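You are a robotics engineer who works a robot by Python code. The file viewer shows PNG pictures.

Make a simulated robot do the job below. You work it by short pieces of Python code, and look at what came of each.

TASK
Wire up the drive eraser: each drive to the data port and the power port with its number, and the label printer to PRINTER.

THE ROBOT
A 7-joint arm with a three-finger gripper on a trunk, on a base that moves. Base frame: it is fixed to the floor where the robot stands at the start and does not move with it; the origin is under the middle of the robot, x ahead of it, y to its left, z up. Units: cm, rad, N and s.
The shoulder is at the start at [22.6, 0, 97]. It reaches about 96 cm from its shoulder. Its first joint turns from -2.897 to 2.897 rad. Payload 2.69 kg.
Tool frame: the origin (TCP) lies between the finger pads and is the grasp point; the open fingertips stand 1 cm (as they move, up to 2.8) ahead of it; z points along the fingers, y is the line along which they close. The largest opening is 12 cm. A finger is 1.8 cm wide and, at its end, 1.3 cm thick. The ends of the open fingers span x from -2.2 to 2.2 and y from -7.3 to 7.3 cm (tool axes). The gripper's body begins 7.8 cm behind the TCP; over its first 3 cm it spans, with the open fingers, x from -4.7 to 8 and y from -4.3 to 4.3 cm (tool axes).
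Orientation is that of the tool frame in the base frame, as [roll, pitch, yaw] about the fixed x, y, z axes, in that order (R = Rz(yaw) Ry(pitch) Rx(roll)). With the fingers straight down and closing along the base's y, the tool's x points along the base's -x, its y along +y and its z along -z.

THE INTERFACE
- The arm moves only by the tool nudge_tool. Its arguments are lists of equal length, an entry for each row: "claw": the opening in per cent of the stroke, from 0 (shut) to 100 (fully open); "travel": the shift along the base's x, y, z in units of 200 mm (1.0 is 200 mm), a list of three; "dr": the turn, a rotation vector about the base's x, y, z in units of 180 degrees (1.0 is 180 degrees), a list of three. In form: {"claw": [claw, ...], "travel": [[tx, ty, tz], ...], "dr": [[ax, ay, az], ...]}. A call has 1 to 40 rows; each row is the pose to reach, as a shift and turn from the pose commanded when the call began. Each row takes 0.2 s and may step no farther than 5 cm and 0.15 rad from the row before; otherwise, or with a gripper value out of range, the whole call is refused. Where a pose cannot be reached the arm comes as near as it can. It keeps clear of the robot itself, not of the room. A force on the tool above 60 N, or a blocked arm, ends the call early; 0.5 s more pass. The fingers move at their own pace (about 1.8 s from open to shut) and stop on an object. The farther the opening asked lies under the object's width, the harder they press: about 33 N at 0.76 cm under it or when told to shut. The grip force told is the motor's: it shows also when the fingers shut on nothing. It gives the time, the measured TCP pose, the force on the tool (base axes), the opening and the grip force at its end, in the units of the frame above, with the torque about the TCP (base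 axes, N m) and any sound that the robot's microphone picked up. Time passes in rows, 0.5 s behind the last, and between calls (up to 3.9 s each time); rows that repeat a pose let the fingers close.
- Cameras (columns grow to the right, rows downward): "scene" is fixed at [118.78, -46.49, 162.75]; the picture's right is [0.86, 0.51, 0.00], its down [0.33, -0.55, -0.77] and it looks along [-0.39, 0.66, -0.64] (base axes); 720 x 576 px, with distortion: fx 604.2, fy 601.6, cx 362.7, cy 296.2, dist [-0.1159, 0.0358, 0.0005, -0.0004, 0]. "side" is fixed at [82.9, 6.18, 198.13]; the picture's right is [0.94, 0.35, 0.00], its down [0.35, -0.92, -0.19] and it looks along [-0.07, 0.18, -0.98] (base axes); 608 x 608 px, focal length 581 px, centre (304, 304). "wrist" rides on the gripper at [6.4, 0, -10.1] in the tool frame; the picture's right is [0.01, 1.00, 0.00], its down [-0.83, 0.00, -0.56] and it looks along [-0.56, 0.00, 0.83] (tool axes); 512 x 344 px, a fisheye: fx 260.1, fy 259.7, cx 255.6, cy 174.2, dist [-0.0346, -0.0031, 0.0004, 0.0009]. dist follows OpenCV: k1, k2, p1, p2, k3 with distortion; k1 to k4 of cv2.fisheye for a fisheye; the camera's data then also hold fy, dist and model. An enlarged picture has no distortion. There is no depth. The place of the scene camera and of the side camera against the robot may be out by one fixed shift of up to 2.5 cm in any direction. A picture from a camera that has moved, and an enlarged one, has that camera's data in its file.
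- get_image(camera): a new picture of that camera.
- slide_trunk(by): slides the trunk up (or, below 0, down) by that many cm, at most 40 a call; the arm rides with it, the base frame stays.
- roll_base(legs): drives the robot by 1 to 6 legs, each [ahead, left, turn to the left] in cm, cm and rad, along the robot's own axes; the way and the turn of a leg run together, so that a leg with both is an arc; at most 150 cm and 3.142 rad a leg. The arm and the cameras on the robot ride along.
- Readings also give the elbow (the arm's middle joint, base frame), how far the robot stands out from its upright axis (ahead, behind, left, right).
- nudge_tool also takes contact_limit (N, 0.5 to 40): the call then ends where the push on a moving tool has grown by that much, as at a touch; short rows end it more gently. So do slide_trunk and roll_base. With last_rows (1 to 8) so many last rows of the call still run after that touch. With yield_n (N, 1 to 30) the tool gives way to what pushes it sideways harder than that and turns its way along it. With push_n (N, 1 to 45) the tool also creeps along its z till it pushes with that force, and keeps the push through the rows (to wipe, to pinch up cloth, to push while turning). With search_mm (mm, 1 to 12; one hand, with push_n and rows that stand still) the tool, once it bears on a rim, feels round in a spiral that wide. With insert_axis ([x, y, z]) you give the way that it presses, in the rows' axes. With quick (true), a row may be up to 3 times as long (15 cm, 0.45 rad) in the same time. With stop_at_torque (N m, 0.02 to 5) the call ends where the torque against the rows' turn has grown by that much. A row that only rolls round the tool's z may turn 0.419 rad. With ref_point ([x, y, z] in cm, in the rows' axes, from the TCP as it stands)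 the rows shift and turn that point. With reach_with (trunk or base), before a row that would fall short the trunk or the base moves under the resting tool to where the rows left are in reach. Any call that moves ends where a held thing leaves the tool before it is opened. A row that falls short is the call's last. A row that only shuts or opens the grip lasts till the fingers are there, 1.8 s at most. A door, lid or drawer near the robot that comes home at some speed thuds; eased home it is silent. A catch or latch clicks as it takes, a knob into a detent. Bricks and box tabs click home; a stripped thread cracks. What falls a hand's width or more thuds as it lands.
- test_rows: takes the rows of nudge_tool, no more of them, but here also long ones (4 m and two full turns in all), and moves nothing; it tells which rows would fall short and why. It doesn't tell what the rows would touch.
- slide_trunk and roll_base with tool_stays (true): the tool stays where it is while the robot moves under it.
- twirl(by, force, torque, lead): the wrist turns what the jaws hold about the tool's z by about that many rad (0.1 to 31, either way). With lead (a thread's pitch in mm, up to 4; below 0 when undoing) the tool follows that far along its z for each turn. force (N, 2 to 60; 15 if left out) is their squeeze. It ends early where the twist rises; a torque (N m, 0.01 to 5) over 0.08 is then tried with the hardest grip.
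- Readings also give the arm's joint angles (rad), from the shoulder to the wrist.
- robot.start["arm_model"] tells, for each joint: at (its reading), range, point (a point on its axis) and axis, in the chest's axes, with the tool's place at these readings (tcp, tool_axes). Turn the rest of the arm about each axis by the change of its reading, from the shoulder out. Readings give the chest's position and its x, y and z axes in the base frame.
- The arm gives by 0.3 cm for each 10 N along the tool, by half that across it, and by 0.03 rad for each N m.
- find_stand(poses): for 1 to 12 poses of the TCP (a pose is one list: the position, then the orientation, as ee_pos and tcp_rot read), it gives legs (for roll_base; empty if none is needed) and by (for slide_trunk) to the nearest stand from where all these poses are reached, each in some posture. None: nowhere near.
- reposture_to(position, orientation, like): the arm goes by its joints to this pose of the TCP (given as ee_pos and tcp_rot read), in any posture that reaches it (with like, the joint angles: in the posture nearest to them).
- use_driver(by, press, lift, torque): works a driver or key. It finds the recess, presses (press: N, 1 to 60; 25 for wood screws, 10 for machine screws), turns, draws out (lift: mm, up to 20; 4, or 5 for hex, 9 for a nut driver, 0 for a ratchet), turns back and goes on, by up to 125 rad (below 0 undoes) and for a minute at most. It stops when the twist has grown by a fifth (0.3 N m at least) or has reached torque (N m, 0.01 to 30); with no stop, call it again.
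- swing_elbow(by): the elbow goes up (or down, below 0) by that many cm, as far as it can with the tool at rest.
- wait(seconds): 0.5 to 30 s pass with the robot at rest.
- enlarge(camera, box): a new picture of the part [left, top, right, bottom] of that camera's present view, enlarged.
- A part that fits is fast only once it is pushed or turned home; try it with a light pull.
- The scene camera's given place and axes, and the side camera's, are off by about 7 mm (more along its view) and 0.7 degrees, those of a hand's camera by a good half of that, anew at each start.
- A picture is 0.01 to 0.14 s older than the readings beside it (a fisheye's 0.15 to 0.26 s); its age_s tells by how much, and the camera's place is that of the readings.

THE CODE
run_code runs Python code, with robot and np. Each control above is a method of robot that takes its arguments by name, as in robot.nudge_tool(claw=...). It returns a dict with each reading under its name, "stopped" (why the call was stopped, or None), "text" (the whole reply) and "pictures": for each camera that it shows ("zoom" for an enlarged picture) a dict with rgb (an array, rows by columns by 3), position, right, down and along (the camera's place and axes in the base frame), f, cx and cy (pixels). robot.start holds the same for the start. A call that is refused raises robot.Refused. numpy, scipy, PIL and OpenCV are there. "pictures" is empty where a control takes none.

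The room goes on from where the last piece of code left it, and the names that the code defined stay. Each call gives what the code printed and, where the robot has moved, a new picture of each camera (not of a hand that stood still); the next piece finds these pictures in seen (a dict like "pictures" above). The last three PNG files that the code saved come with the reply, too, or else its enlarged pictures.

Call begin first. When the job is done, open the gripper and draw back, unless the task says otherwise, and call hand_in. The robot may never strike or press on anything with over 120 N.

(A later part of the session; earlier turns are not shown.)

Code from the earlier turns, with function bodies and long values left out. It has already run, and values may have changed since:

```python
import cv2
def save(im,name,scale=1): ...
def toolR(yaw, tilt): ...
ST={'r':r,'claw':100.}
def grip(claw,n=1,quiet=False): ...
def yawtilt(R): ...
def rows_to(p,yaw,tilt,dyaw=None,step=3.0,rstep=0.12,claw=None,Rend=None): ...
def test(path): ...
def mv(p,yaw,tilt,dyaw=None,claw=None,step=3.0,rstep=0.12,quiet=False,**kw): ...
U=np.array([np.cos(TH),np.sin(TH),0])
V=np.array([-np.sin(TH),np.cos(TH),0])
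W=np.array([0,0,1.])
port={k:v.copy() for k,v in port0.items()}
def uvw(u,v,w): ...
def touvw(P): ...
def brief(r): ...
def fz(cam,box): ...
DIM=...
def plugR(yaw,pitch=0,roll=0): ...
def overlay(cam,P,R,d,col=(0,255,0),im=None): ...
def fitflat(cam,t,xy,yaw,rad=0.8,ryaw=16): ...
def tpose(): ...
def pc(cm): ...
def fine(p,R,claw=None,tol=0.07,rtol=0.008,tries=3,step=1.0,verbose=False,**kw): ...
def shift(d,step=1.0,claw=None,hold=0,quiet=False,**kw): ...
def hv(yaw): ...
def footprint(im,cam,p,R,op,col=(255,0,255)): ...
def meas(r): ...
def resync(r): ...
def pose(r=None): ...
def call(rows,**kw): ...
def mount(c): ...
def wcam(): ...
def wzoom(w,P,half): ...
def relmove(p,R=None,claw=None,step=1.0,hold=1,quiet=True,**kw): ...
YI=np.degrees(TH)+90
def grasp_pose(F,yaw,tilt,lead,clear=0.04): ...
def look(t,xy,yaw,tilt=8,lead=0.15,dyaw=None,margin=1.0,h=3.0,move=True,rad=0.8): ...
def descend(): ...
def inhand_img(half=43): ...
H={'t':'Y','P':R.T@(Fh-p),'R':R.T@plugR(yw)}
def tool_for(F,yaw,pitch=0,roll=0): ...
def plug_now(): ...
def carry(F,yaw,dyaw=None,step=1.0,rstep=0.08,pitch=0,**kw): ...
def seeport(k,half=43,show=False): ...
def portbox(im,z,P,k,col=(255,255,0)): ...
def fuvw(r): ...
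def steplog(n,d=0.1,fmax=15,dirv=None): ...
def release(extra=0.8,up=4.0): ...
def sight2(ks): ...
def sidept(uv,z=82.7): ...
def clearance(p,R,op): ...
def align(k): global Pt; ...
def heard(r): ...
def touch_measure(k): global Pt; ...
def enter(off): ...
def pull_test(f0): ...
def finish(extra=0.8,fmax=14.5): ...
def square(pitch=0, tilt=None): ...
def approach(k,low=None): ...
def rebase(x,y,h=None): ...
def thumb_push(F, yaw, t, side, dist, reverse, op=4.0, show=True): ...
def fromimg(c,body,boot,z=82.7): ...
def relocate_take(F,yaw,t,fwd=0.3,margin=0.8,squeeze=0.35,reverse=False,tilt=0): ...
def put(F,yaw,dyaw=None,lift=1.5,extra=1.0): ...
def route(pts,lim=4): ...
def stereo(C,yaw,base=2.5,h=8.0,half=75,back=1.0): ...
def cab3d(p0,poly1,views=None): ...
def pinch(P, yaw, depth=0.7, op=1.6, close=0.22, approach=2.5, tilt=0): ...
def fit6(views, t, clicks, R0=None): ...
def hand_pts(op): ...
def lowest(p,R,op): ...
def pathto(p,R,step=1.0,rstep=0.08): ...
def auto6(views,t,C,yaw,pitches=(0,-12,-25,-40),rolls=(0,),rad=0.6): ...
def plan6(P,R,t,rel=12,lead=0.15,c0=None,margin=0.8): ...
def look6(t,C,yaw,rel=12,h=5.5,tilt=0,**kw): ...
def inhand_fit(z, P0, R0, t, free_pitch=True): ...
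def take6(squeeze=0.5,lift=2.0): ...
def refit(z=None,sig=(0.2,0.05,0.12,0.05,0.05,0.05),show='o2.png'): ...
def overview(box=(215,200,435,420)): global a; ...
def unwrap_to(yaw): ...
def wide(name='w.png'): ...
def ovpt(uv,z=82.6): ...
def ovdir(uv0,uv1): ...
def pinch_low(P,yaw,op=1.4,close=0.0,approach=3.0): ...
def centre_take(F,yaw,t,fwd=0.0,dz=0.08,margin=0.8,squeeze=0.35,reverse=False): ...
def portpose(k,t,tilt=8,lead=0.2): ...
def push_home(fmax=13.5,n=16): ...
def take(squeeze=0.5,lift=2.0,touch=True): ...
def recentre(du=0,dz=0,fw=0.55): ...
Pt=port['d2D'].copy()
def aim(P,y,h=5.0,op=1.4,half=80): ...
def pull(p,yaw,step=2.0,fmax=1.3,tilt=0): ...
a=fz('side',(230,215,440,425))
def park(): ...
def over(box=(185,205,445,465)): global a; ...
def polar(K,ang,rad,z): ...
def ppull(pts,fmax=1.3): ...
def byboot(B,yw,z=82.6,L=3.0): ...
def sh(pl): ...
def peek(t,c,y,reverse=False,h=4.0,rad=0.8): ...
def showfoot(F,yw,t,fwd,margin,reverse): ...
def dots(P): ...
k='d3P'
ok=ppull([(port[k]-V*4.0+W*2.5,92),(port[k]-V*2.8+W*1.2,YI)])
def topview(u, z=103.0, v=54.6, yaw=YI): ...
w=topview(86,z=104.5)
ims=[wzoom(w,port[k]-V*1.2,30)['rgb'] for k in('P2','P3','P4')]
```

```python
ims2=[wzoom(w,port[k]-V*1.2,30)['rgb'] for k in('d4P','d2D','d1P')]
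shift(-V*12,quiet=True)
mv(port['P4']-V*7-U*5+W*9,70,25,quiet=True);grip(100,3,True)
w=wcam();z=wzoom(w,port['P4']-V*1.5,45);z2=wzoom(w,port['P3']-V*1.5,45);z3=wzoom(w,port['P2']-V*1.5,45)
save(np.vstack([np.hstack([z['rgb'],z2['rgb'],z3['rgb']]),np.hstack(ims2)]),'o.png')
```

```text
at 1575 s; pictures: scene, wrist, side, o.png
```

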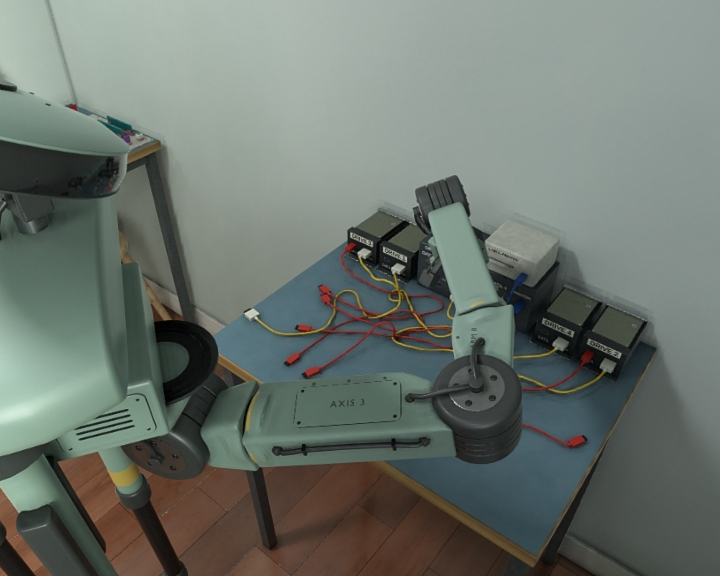

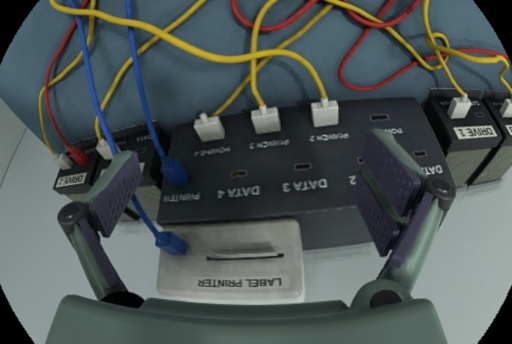

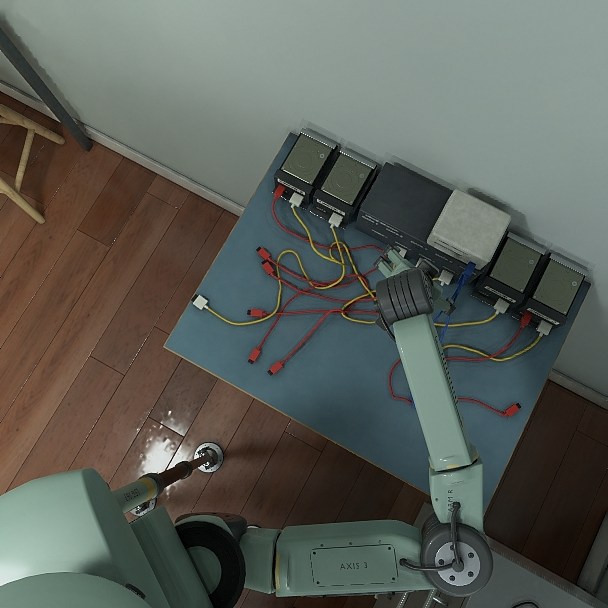

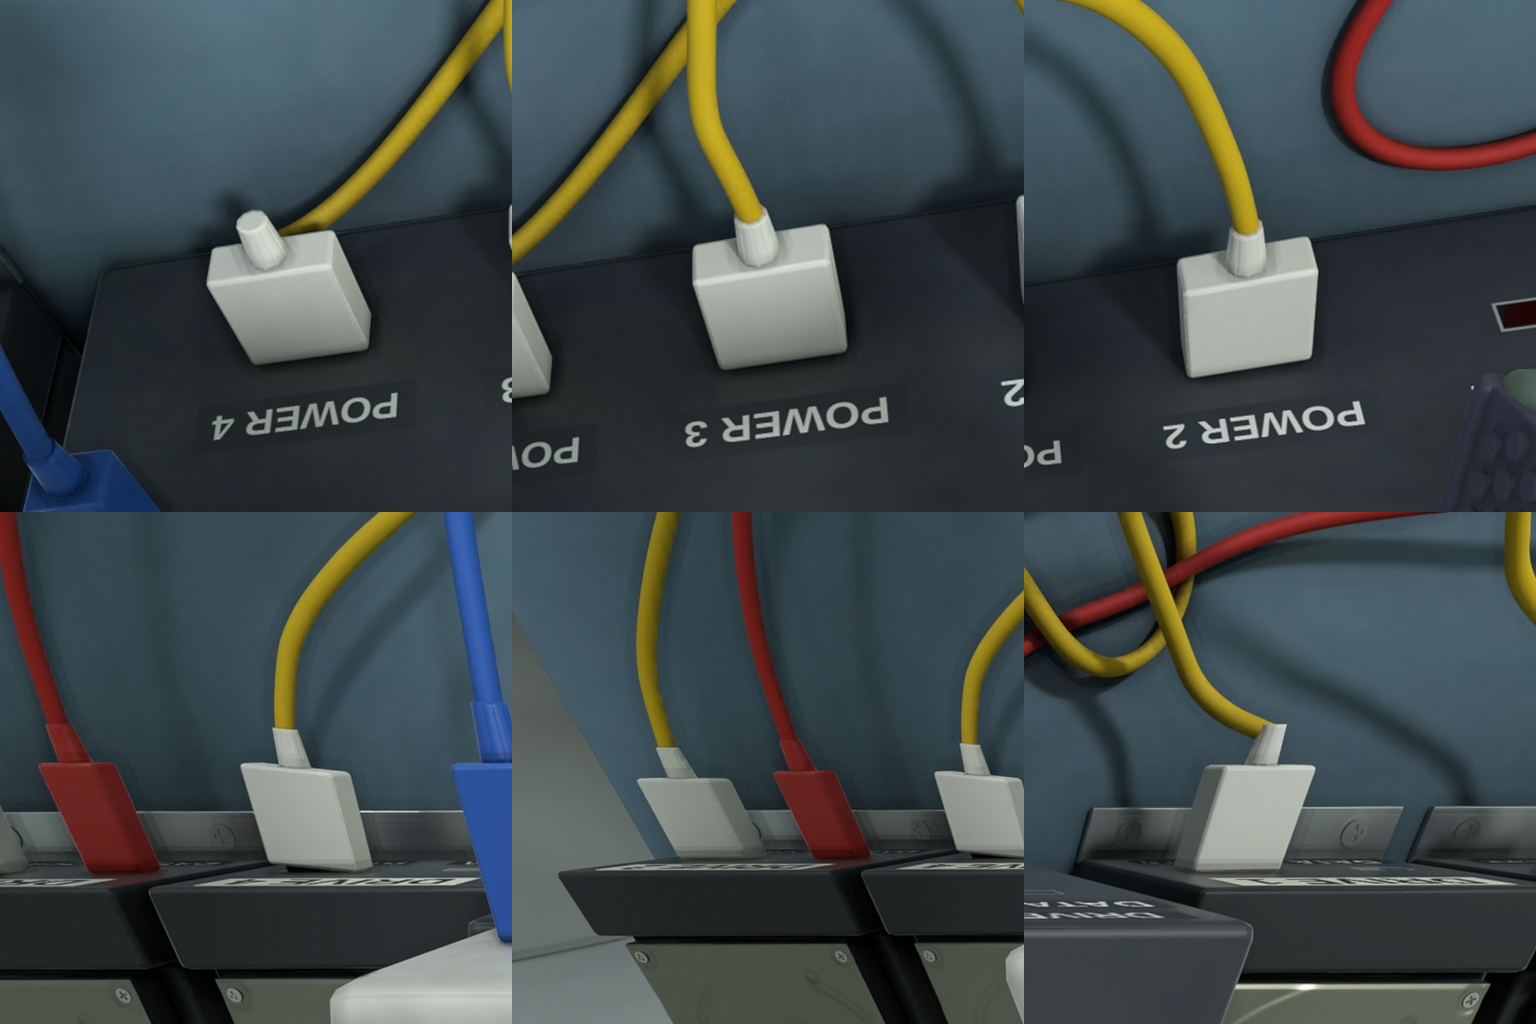

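```python
shift(-V*6+W*3,quiet=True)
C=port['P4']-V*2.5-W*1
p=C-U*6-V*5.5+W*12
R=toolR(np.radians(25),np.radians(20))
clearance(p,R,4)
r=test(rows_to(p,np.radians(25),np.radians(20)));print(r)
```

```text
palm nearest panel [ 84.256  52.356 104.222] gap 4.34
   block nearest panel [ 86.587  51.248 105.778] gap 5.45
   knuckle nearest panel [85.42  52.756 99.336] gap 3.94
   cam nearest panel [ 79.342  46.297 101.52 ] gap 10.40
   tip nearest panel [87.401 53.09  93.834] gap 3.61
{'stopped': None, 'text': 'every row is in reach', 'every row is in reach': '', 'pictures': {}}
at 1577 s; pictures: scene, wrist, side
```

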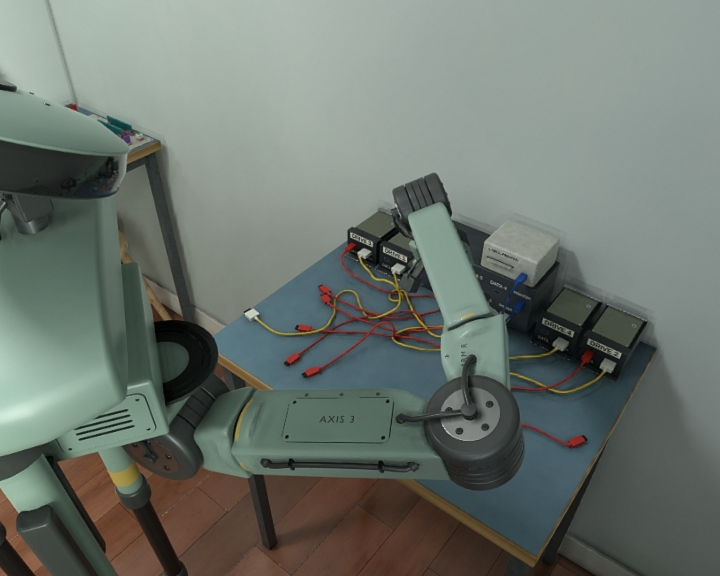

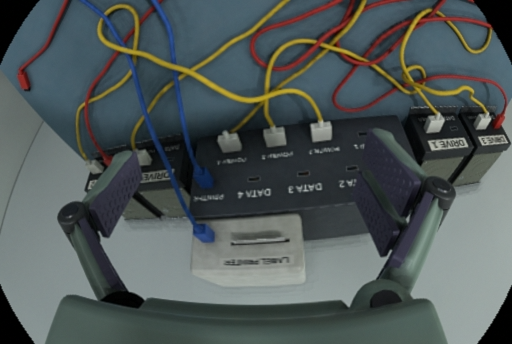

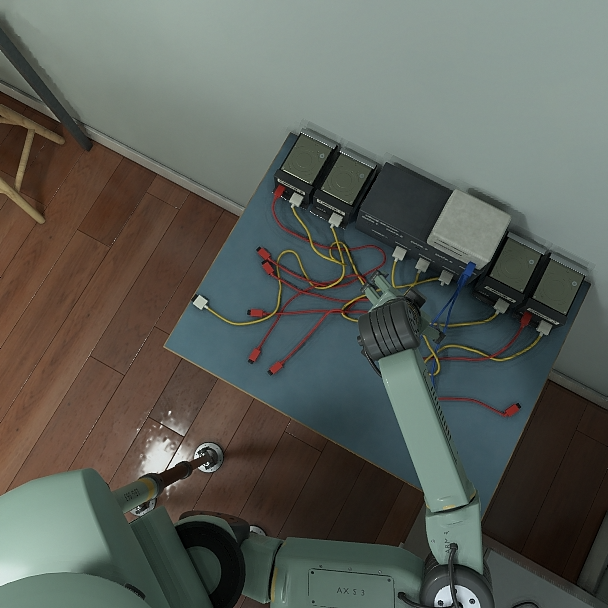

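```python
over()
s=fz('scene',(445,270,545,370));save(s['rgb'],'s.png',1.5)
```

```text
at 1581 s; pictures: scene, wrist, side, ov.png, s.png
```

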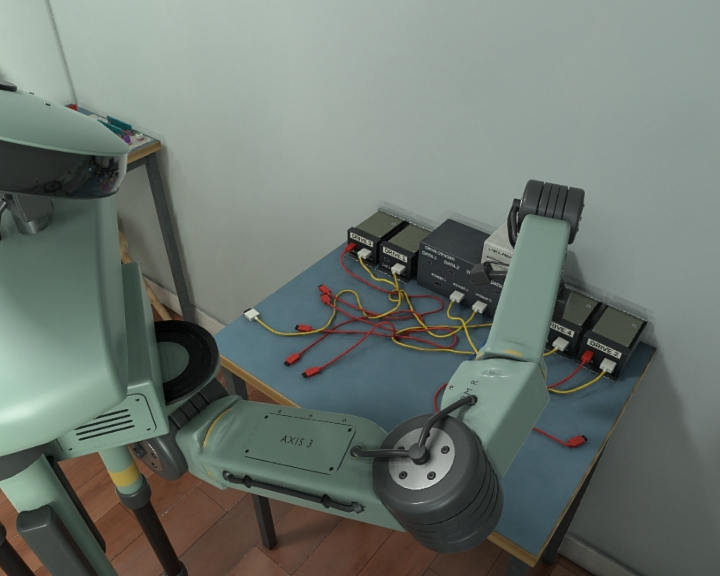

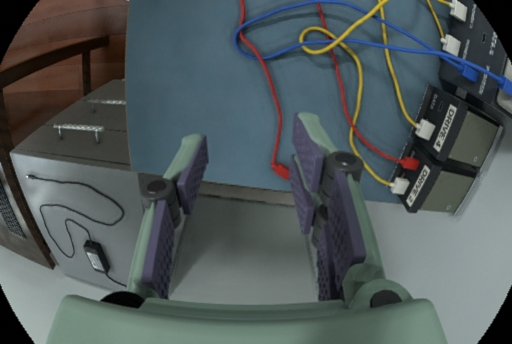

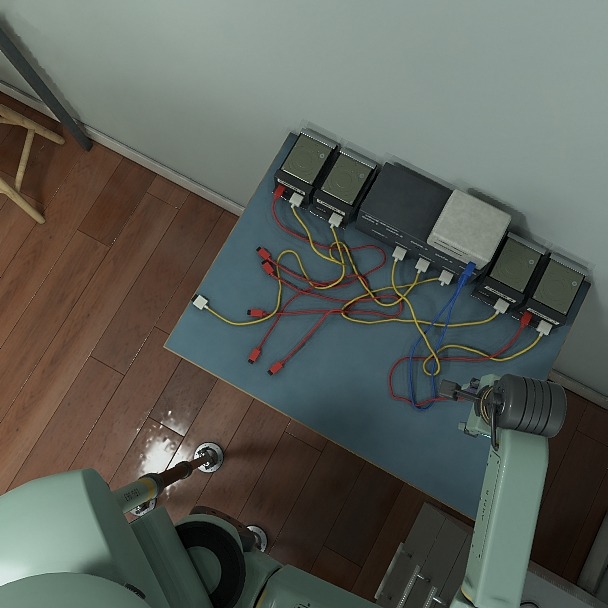

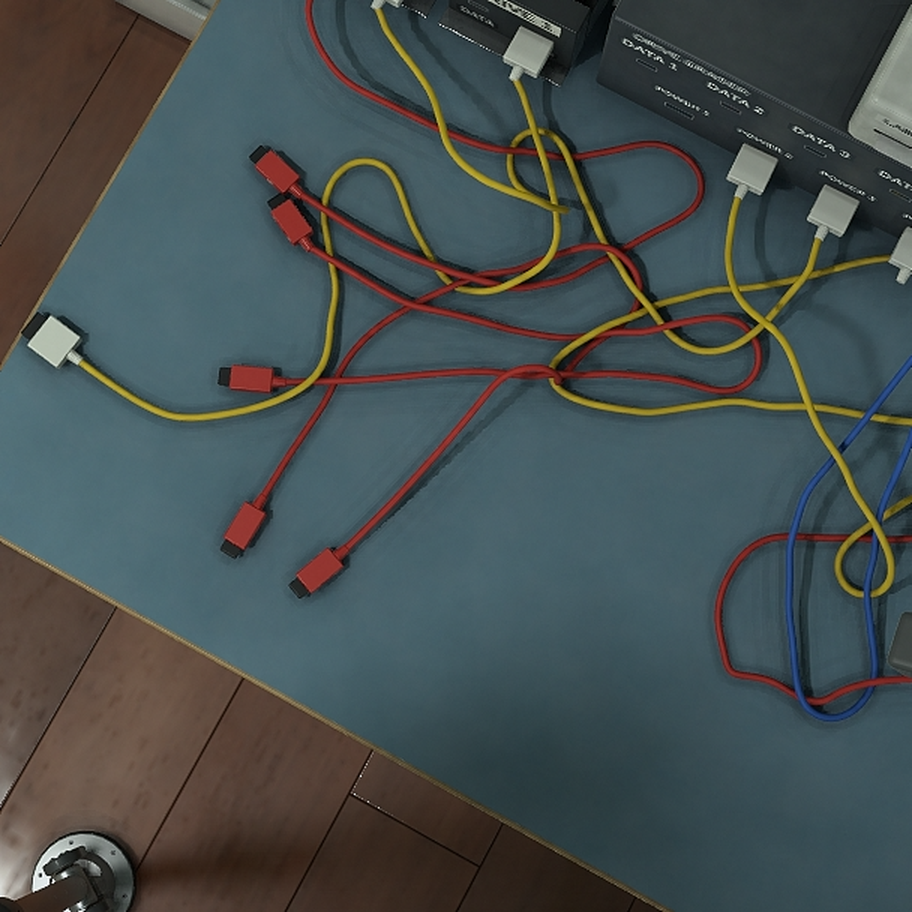

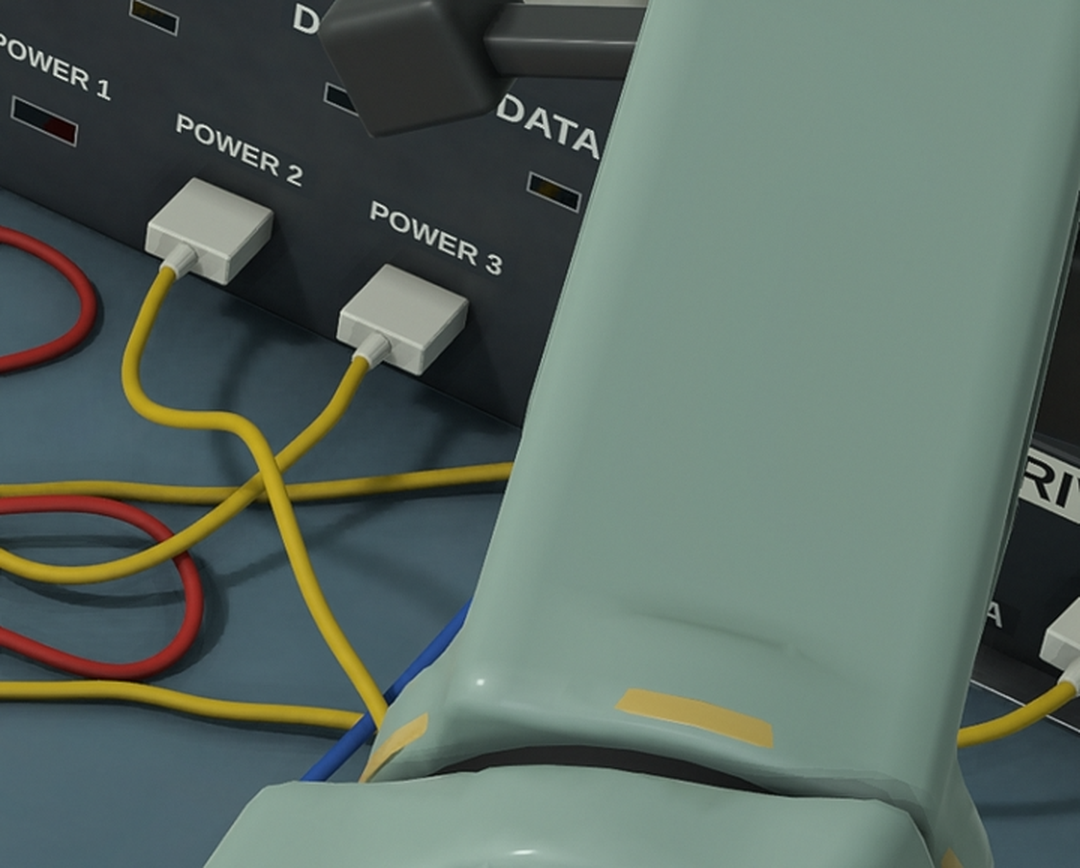

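```python
mv([70,22,101],0,0,quiet=True)
s=fz('scene',(475,290,535,350));s2=fz('side',(420,255,470,305))
save(np.hstack([cv2.resize(s['rgb'],(600,600)),cv2.resize(s2['rgb'],(600,600))]),'s.png')
```

```text
at 1584 s; pictures: scene, wrist, side, s.png
```

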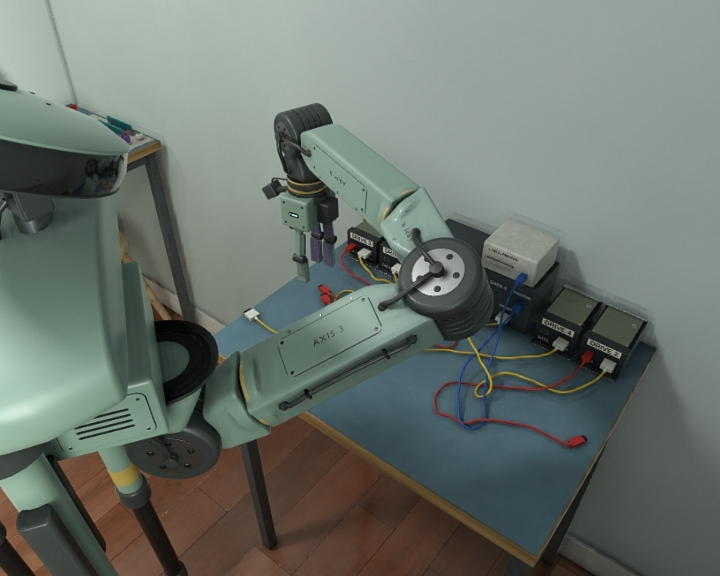

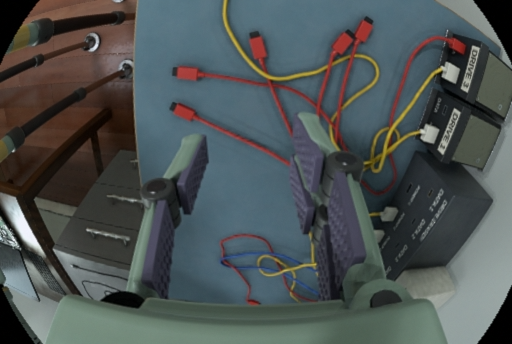

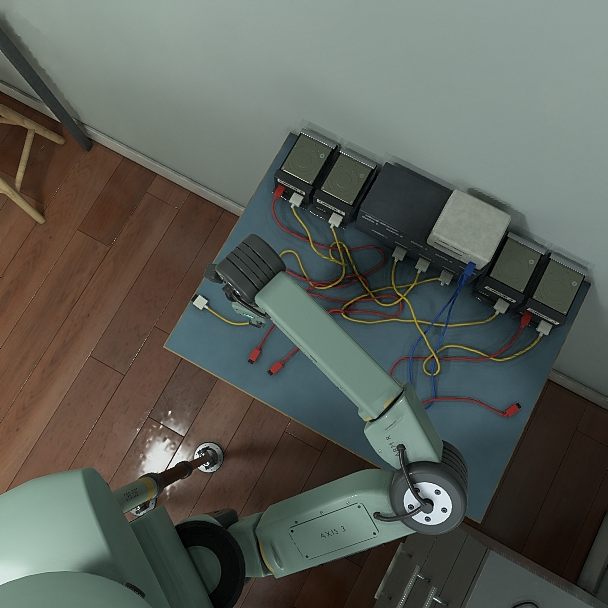

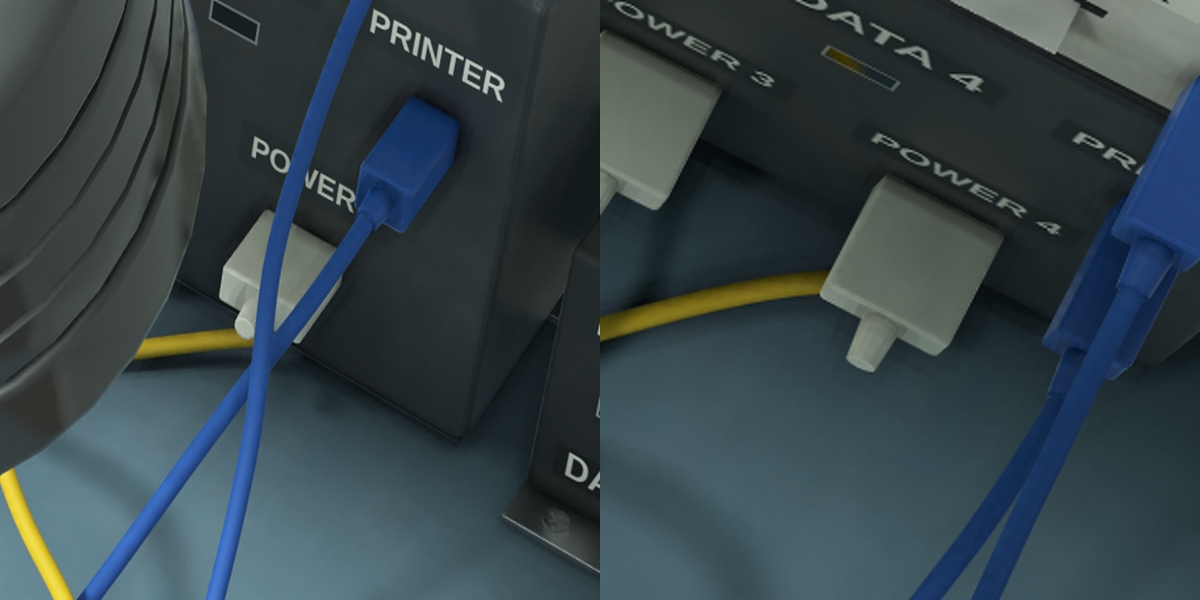

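```python
C=port['P4']-V*2.5-W*1
p=C-U*9-V*8+W*9.5
R=toolR(np.radians(25),np.radians(30))
clearance(p,R,4);print(touvw(p),touvw(p+R@np.array([6.4,0,-10.1])))
mv(p+W*4,25,30,claw=pc(5),quiet=True);mv(p,25,30,quiet=True,contact_limit=3);grip(pc(5),2,True)
w=wcam();z=wzoom(w,C,40);save(z['rgb'],'o.png',1.5)
```

```text
palm nearest panel [ 80.018  49.051 101.591] gap 7.65
   block nearest panel [ 82.105  47.784 103.357] gap 8.92
   knuckle nearest panel [81.878 49.903 96.986] gap 6.80
   cam nearest panel [75.591 43.309 97.641] gap 13.39
   tip nearest panel [84.636 50.742 91.888] gap 5.96
[83.665 46.174 93.213] [74.785 40.399 98.76 ]
at 1588 s; pictures: scene, wrist, side, o.png
```

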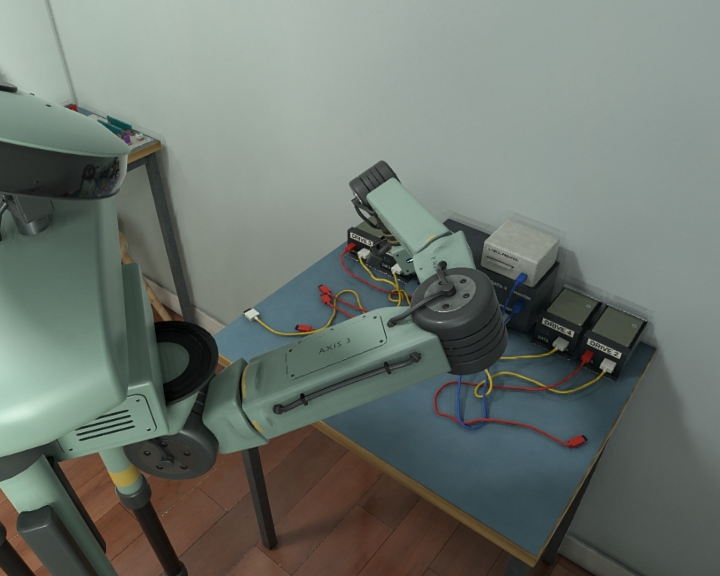

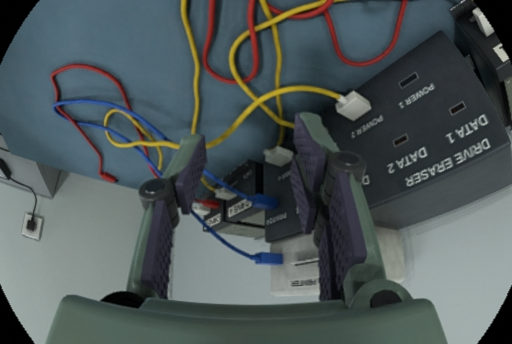

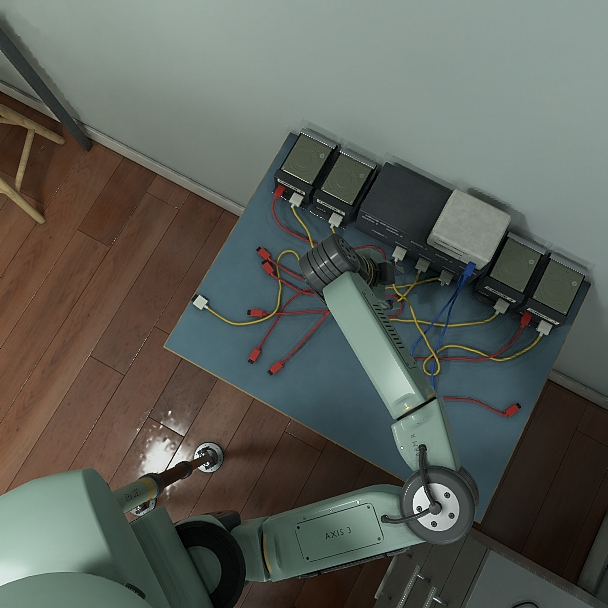

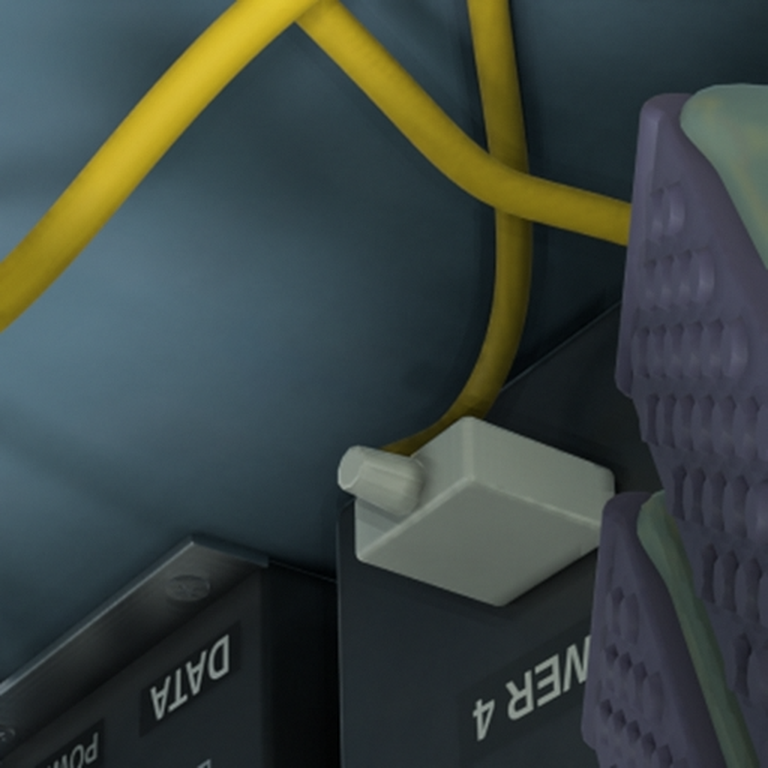

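```python
mv(pose()[0]+W*5-V*2,60,10,quiet=True)
k='P2';p,R=portpose(k,'Y',8,0.25);clearance(p,R,3.1)
mv(p+W*8-V*1.0,YI,8,claw=pc(3.2),quiet=True);grip(pc(3.2),4,True)
relmove(p+W*2.5-V*0.3,R,step=0.6,contact_limit=3,quiet=False)
w=wcam();z=wzoom(w,port[k]-V*1.5,55);d=DIM['Y']
im=overlay(z,port[k],plugR(np.radians(YI)),d);footprint(im,z,p,R,3.2);save(im,'o.png')
```

```text
palm nearest panel [77.815 55.535 95.882] gap 1.16
   block nearest panel [84.415 57.178 97.123] gap -0.48
   knuckle nearest panel [78.565 55.686 90.854] gap 1.01
   cam nearest panel [84.215 47.712 94.782] gap 8.99
   tip nearest panel [79.365 56.345 85.089] gap 0.35
t 1595.0 p [89.   41.52 90.28] yaw 82.4 tilt 7.9 F [-0.6, -0.1, 0.1] M [-0.01, -0.03, 0.02] w 3.19 0.1 q [ 0.27  1.72 -1.48  1.49 -1.52  1.57 -2.48]
at 1595 s; pictures: scene, wrist, side, o.png
```

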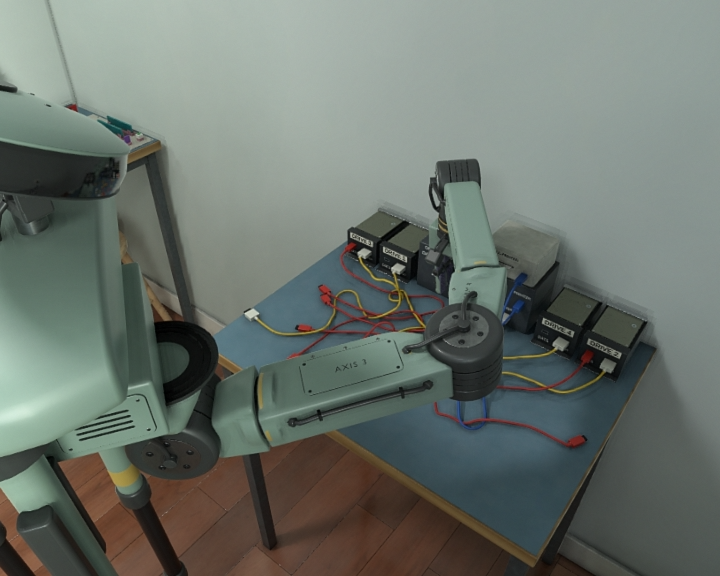

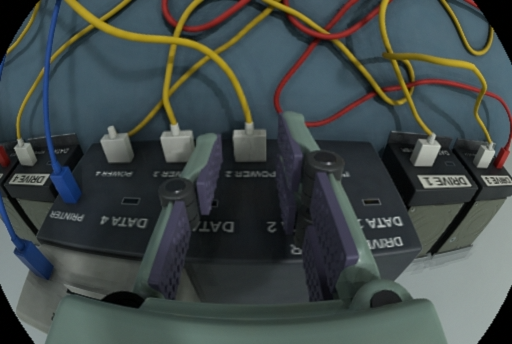

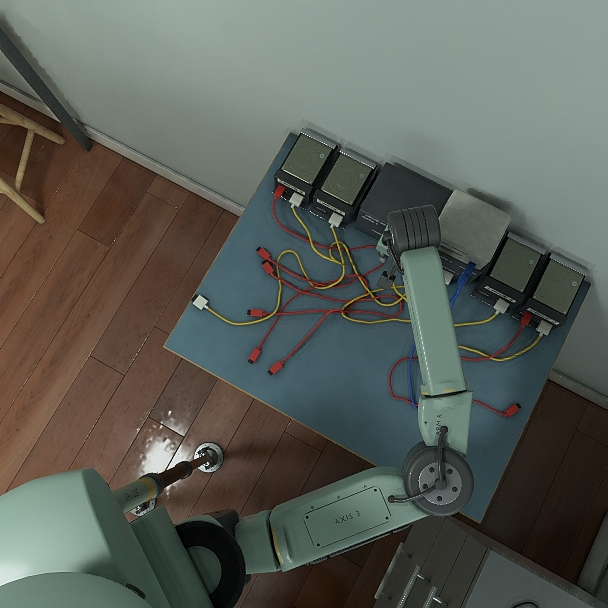

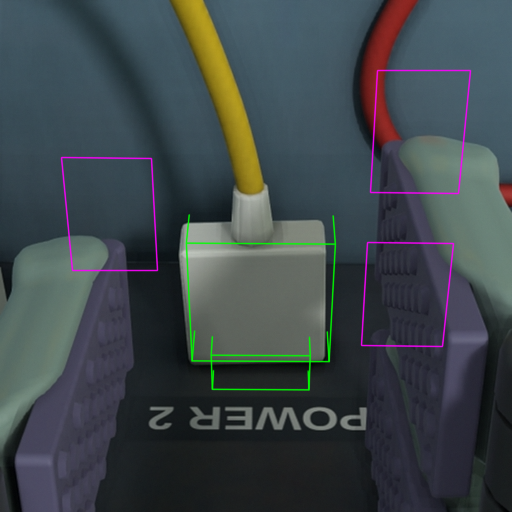

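```python
def reseat(k,t,tilt,du=0,deep=0.3,fmax=13.0,op=None,lead=0.25):
    global Pt
    d=DIM[t];p,R=portpose(k,t,tilt,lead);p=p+U*du-W*deep
    r=relmove(p,R,step=0.3,contact_limit=3,quiet=False)
    if r['stopped'] and np.linalg.norm(pose()[0]-p)>0.3:print('stopped early');return False
    grip(pc(d['w']+0.25),2,True);r=grip(pc(d['w']-0.5),3)
    r=grip(ST['claw'],3,True);print('F after grip',fuvw(r))
    p,R=pose();Pt=port[k]+U*du
    H.update(t=t,P=R.T@(Pt-p),R=R.T@plugR(np.radians(YI)))
    return True
def nullside(n=3):
    for i in range(n):
        r=grip(ST['claw'],4,True);f=np.array(r['mean force']);fu,fw=f@U,f@W;print('  side',round(fu,2),round(fw,2),'v',round(f@V,2))
        if abs(fu)<0.7 and abs(fw)<1.0:break
        shift(U*fu*0.02+W*fw*0.025,hold=2,quiet=True)
if reseat('P2','Y',8,du=0.08):
    nullside()
    snap,f=push_home(12.5,n=6)
    nullside()
    save(inhand_img()['rgb'],'o.png')
```

```text
t 1597.4 p [88.99 41.84 87.07] yaw 81.8 tilt 7.8 F [-0.4, -0.5, -0.3] M [0.03, 0.0, -0.02] w 3.19 0.1 q [ 0.27  1.68 -1.52  1.5  -1.55  1.52 -2.46] 
t 1599.2 p [89.01 41.78 87.26] yaw 82.1 tilt 8.3 F [-1.33, 1.35, -0.04] M [0.03, 0.04, 0.06] w 2.26 18.3 q [ 0.27  1.68 -1.52  1.51 -1.56  1.52 -2.46] 
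F after grip [-2.164  2.451 -0.19 ]
  side -2.39 0.13 v 2.63
  side -0.42 0.27 v 0.28
  0 gap [ 0.003 -0.013  0.092] F [-0.498 -3.555  0.5  ] 2.21 18.1 []
  1 gap [-0.005 -0.002  0.091] F [-1.068 -7.594  0.57 ] 2.21 18.4 []
  2 gap [-0.107  0.045 -0.079] F [ -1.478 -11.985   1.05 ] 2.21 18.1 []
  3 gap [-0.102  0.074 -0.093] F [ -1.252 -16.235   0.47 ] 2.21 17.9 []
  side -1.59 0.32 v -16.01
  side -1.4 0.4 v -15.99
  side -0.02 -0.41 v -14.85
at 1609 s; pictures: scene, wrist, side, o.png
```

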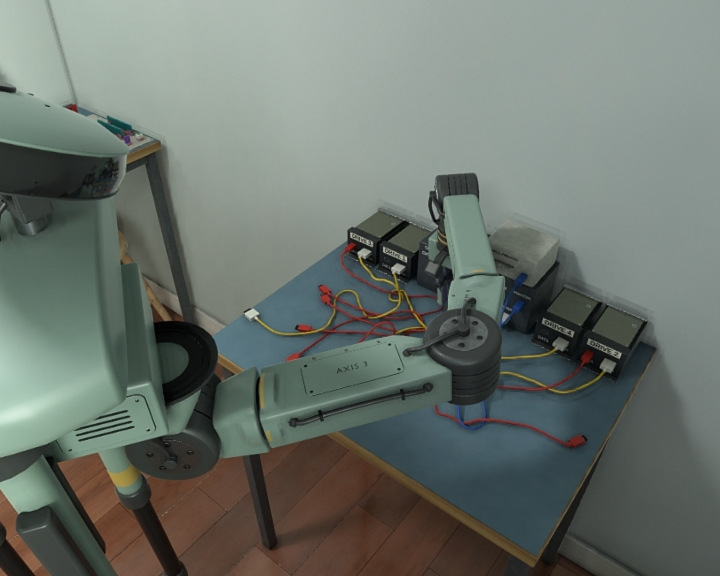

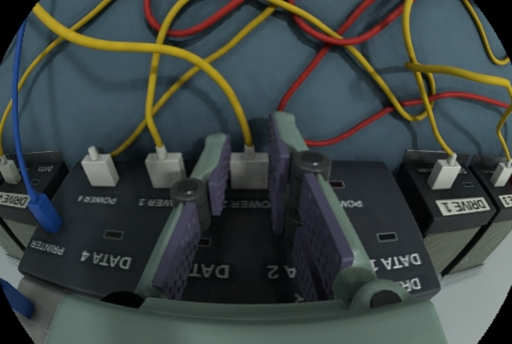

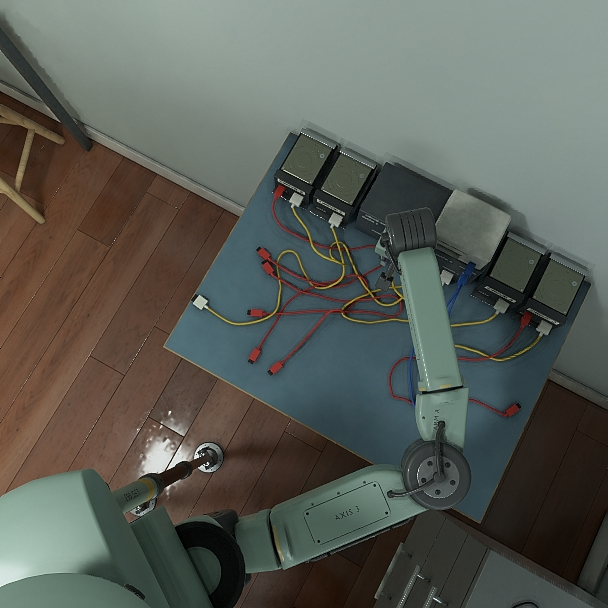

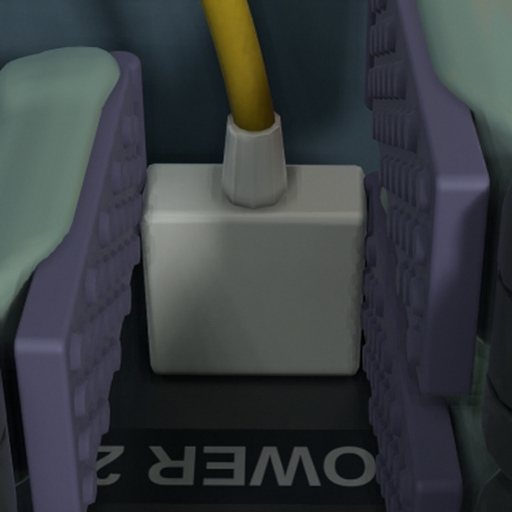

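```python
def ease(target=-1.5):
    for i in range(6):
        r=grip(ST['claw'],3,True);f=np.array(r['mean force'])@V;print('  v',round(f,2))
        if f>target-1.2:break
        shift(V*max(-0.3,(f-target)*0.036),hold=1,quiet=True)
ease();release(0.6)
w=wcam();b=wzoom(w,Pt-V*1.5,50)['rgb']
shift(W*4-V*3,quiet=True)
c,y=fromimg(a,(277/1.5,172/1.5),(303/1.5,196/1.5));print(c,y)
for n_,q in dict(r1a=(310,30),r1a2=(340,80),r1a3=(440,130),y1b=(525,283),y3=(600,335)).items():print(n_,ovpt(q))
F,yw=peek('R',c,y,reverse=True)
showfoot(F,yw,'R',0.95,0.7,True);save(b,'b.png')
```

```text
v -15.22
  v -5.97
  v -3.01
  v -1.19
t 1618.1 p [88.65 40.99 91.42] yaw 82.0 tilt 8.1 F [0.3, 0.2, 1.1] M [0.01, 0.02, 0.0] w 2.83 0.1 q [ 0.28  1.74 -1.47  1.52 -1.5   1.57 -2.46] 
[63.704 34.351 82.7  ] 157.0687009647126
r1a [62.375 43.129 82.6  ]
r1a2 [65.118 40.873 82.6  ]
r1a3 [71.647 40.071 82.6  ]
y1b [79.378 33.209 82.6  ]
y3 [84.42  31.845 82.6  ]
plug [62.531 34.957 82.31 ] 156.3 0.73 [-0.11  1.85 -1.61  1.64 -1.29  1.51 -0.13]
at 1624 s; pictures: scene, wrist, side, o.png, b.png
```

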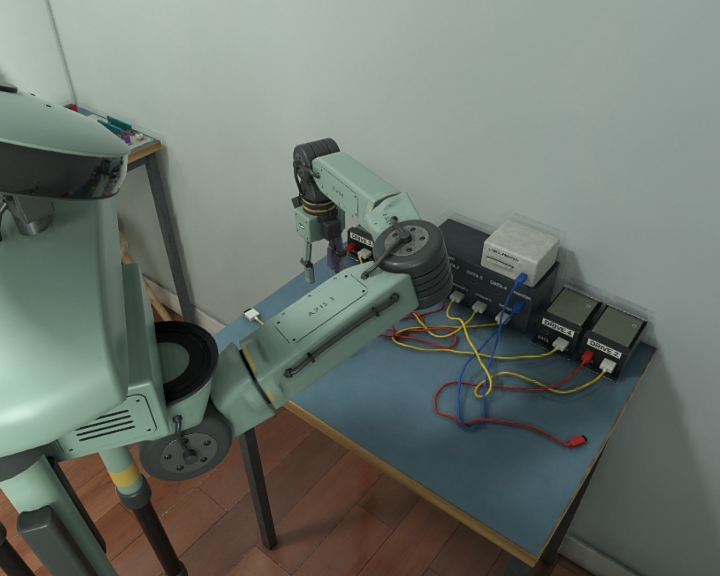

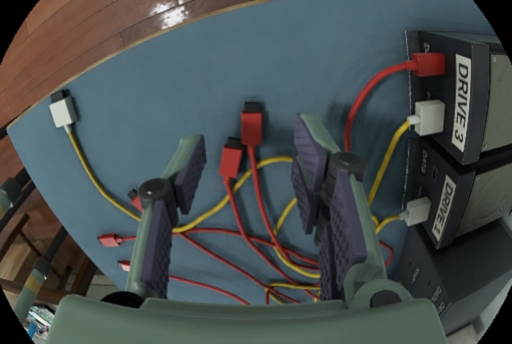

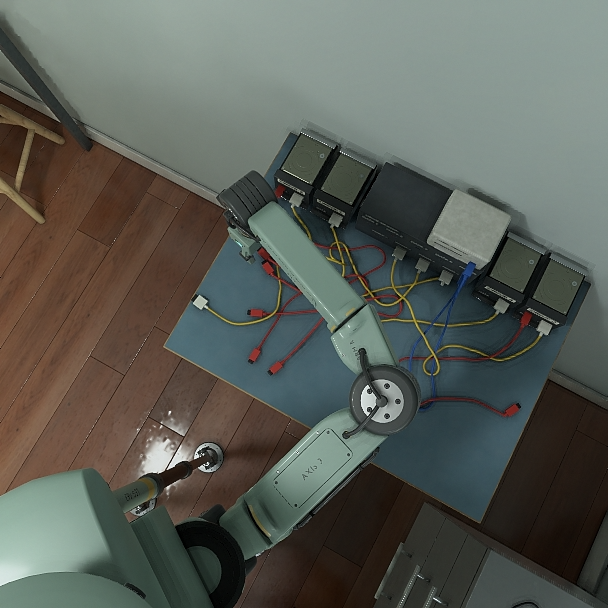

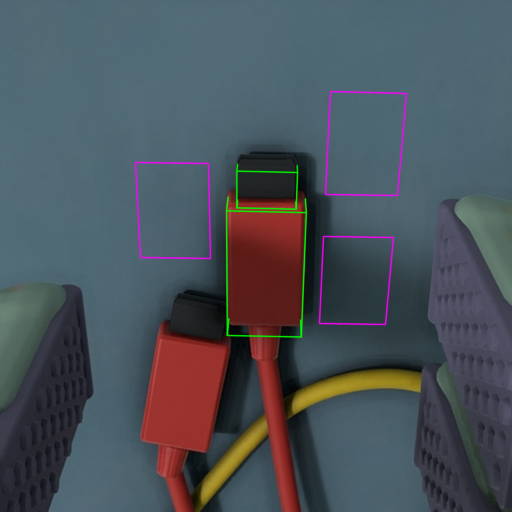

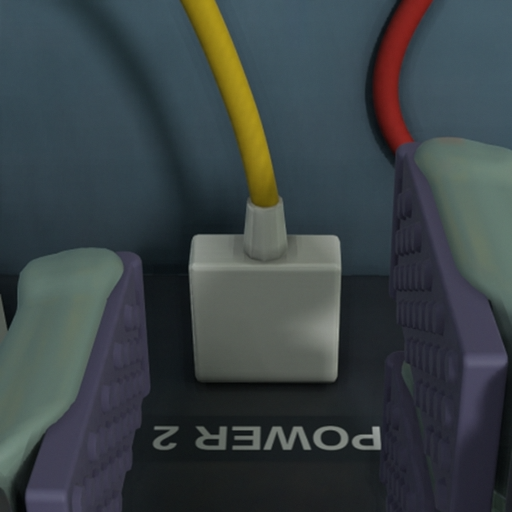

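```python
ok=centre_take(F,yw,'R',fwd=0.6,dz=0.08,margin=0.7,squeeze=0.35,reverse=True);print(ok)
if ok:
    shift([0,0,1.0],quiet=True)
    F0=plug_now()[0];h_=hv(np.radians(168))
    print(ppull([(F0+h_*s,160) for s in(2,4,5.5)]))
    w=wcam();save(wzoom(w,np.array([76,37,82.5]),90)['rgb'],'o.png',1.5)
```

```text
t 1628.3 p [63.04 34.57 84.82] yaw -23.6 tilt 0.1 F [0.5, -0.2, 0.1] M [0.0, -0.01, -0.04] w 2.1 0.1 q [-0.12  1.81 -1.67  1.66 -1.35  1.45 -0.1 ] 
t 1630.3 p [63.03 34.57 84.83] yaw -24.2 tilt 0.1 F [0.03, 0.27, 0.16] M [-0.03, -0.02, -0.03] w 1.4 13.5 q [-0.13  1.81 -1.67  1.66 -1.35  1.45 -0.09] 
True
   [60.6 35.4 83.2] [-0.23 -0.05 -0.21]
   [58.6 35.8 83.3] [0.31 0.03 0.06]
   [57.2 36.1 83.3] [-0.14  0.15 -0.23]
True
at 1638 s; pictures: scene, wrist, side, o.png
```

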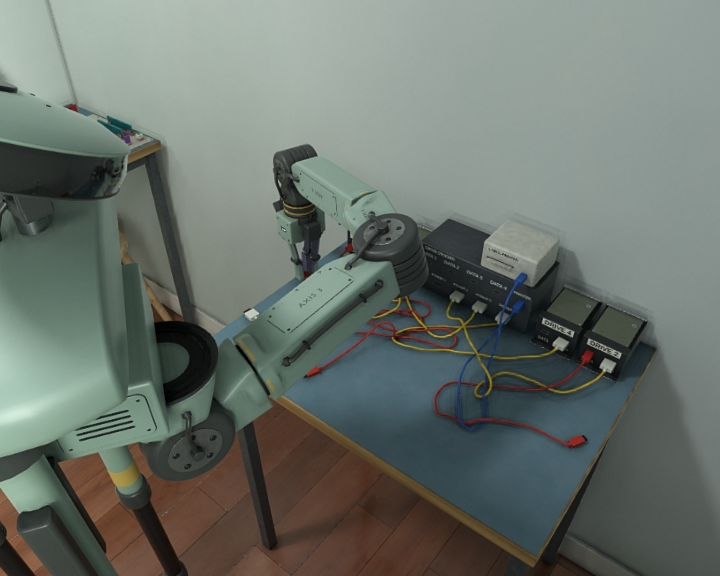

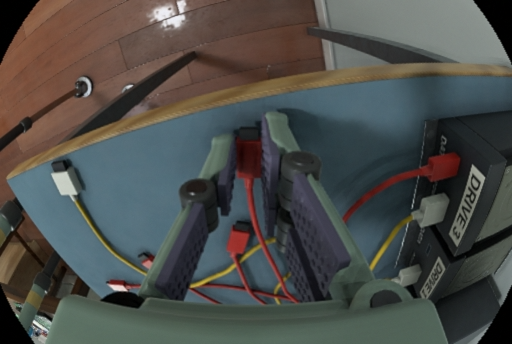

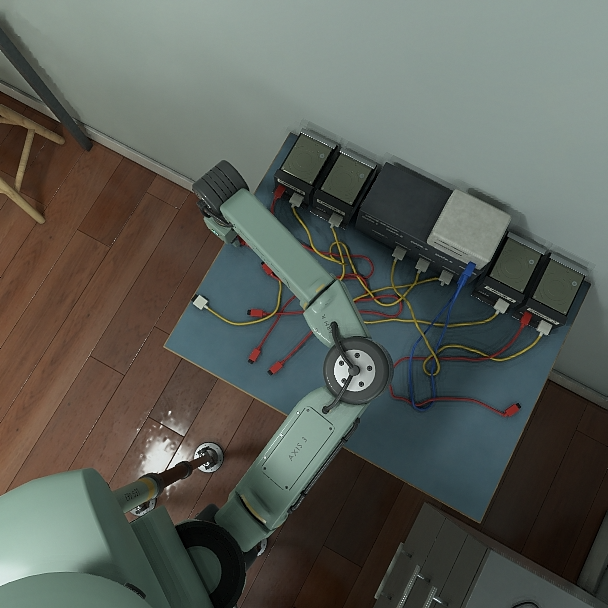

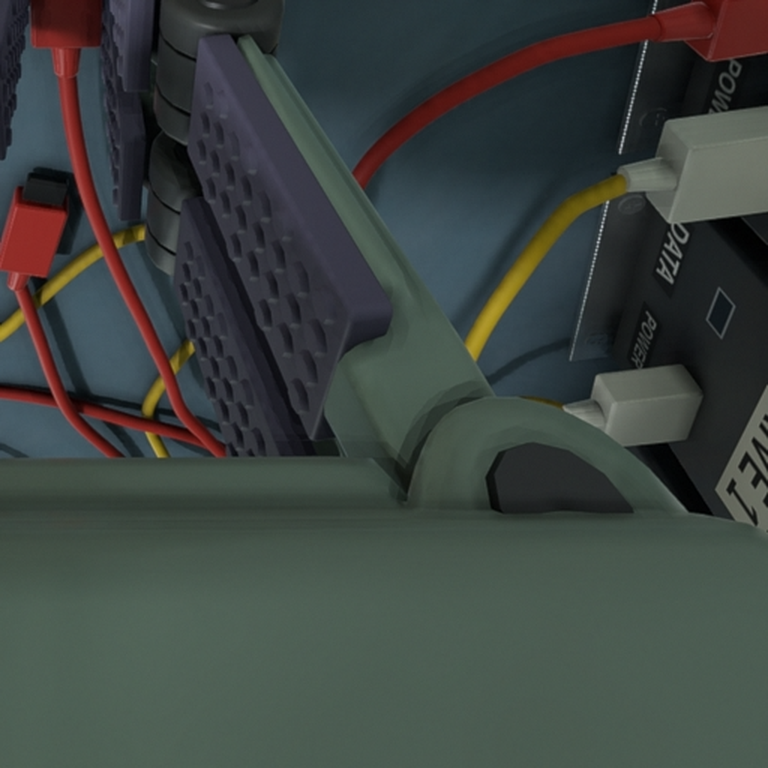

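```python
put(np.array([59.0,39.0,0]),120,lift=0.5,extra=0.8)
shift([0,0,5],quiet=True)
mv([61,36,94],120,3,dyaw=unwrap_to(120),claw=pc(5),quiet=True)
look('R',np.array([59.0,39.0])-hv(np.radians(120))[:2]*1.22,120,tilt=8,lead=0.15,margin=0.7,rad=1.2)
```

```text
t 1640.5 p [59.24 38.49 85.38] yaw -60.4 tilt 0.1 F [0.4, 0.6, -1.4] M [0.0, 0.0, 0.01] w 1.4 13.5 q [-0.28  1.82 -1.73  1.45 -1.3   1.45  0.48] 
t 1641.6 p [59.16 38.4  84.9 ] yaw -60.4 tilt 0.2 F [1.0, 0.3, -0.4] M [-0.01, -0.01, 0.01] w 1.4 13.7 q [-0.28  1.82 -1.73  1.45 -1.3   1.44  0.48] 
plug [58.578 38.798 82.31 ] yaw 139.3 score 0.74 q [-0.14  1.68 -1.48  1.66 -1.52  1.54 -2.55]
at 1653 s; pictures: scene, wrist, side, o.png
```

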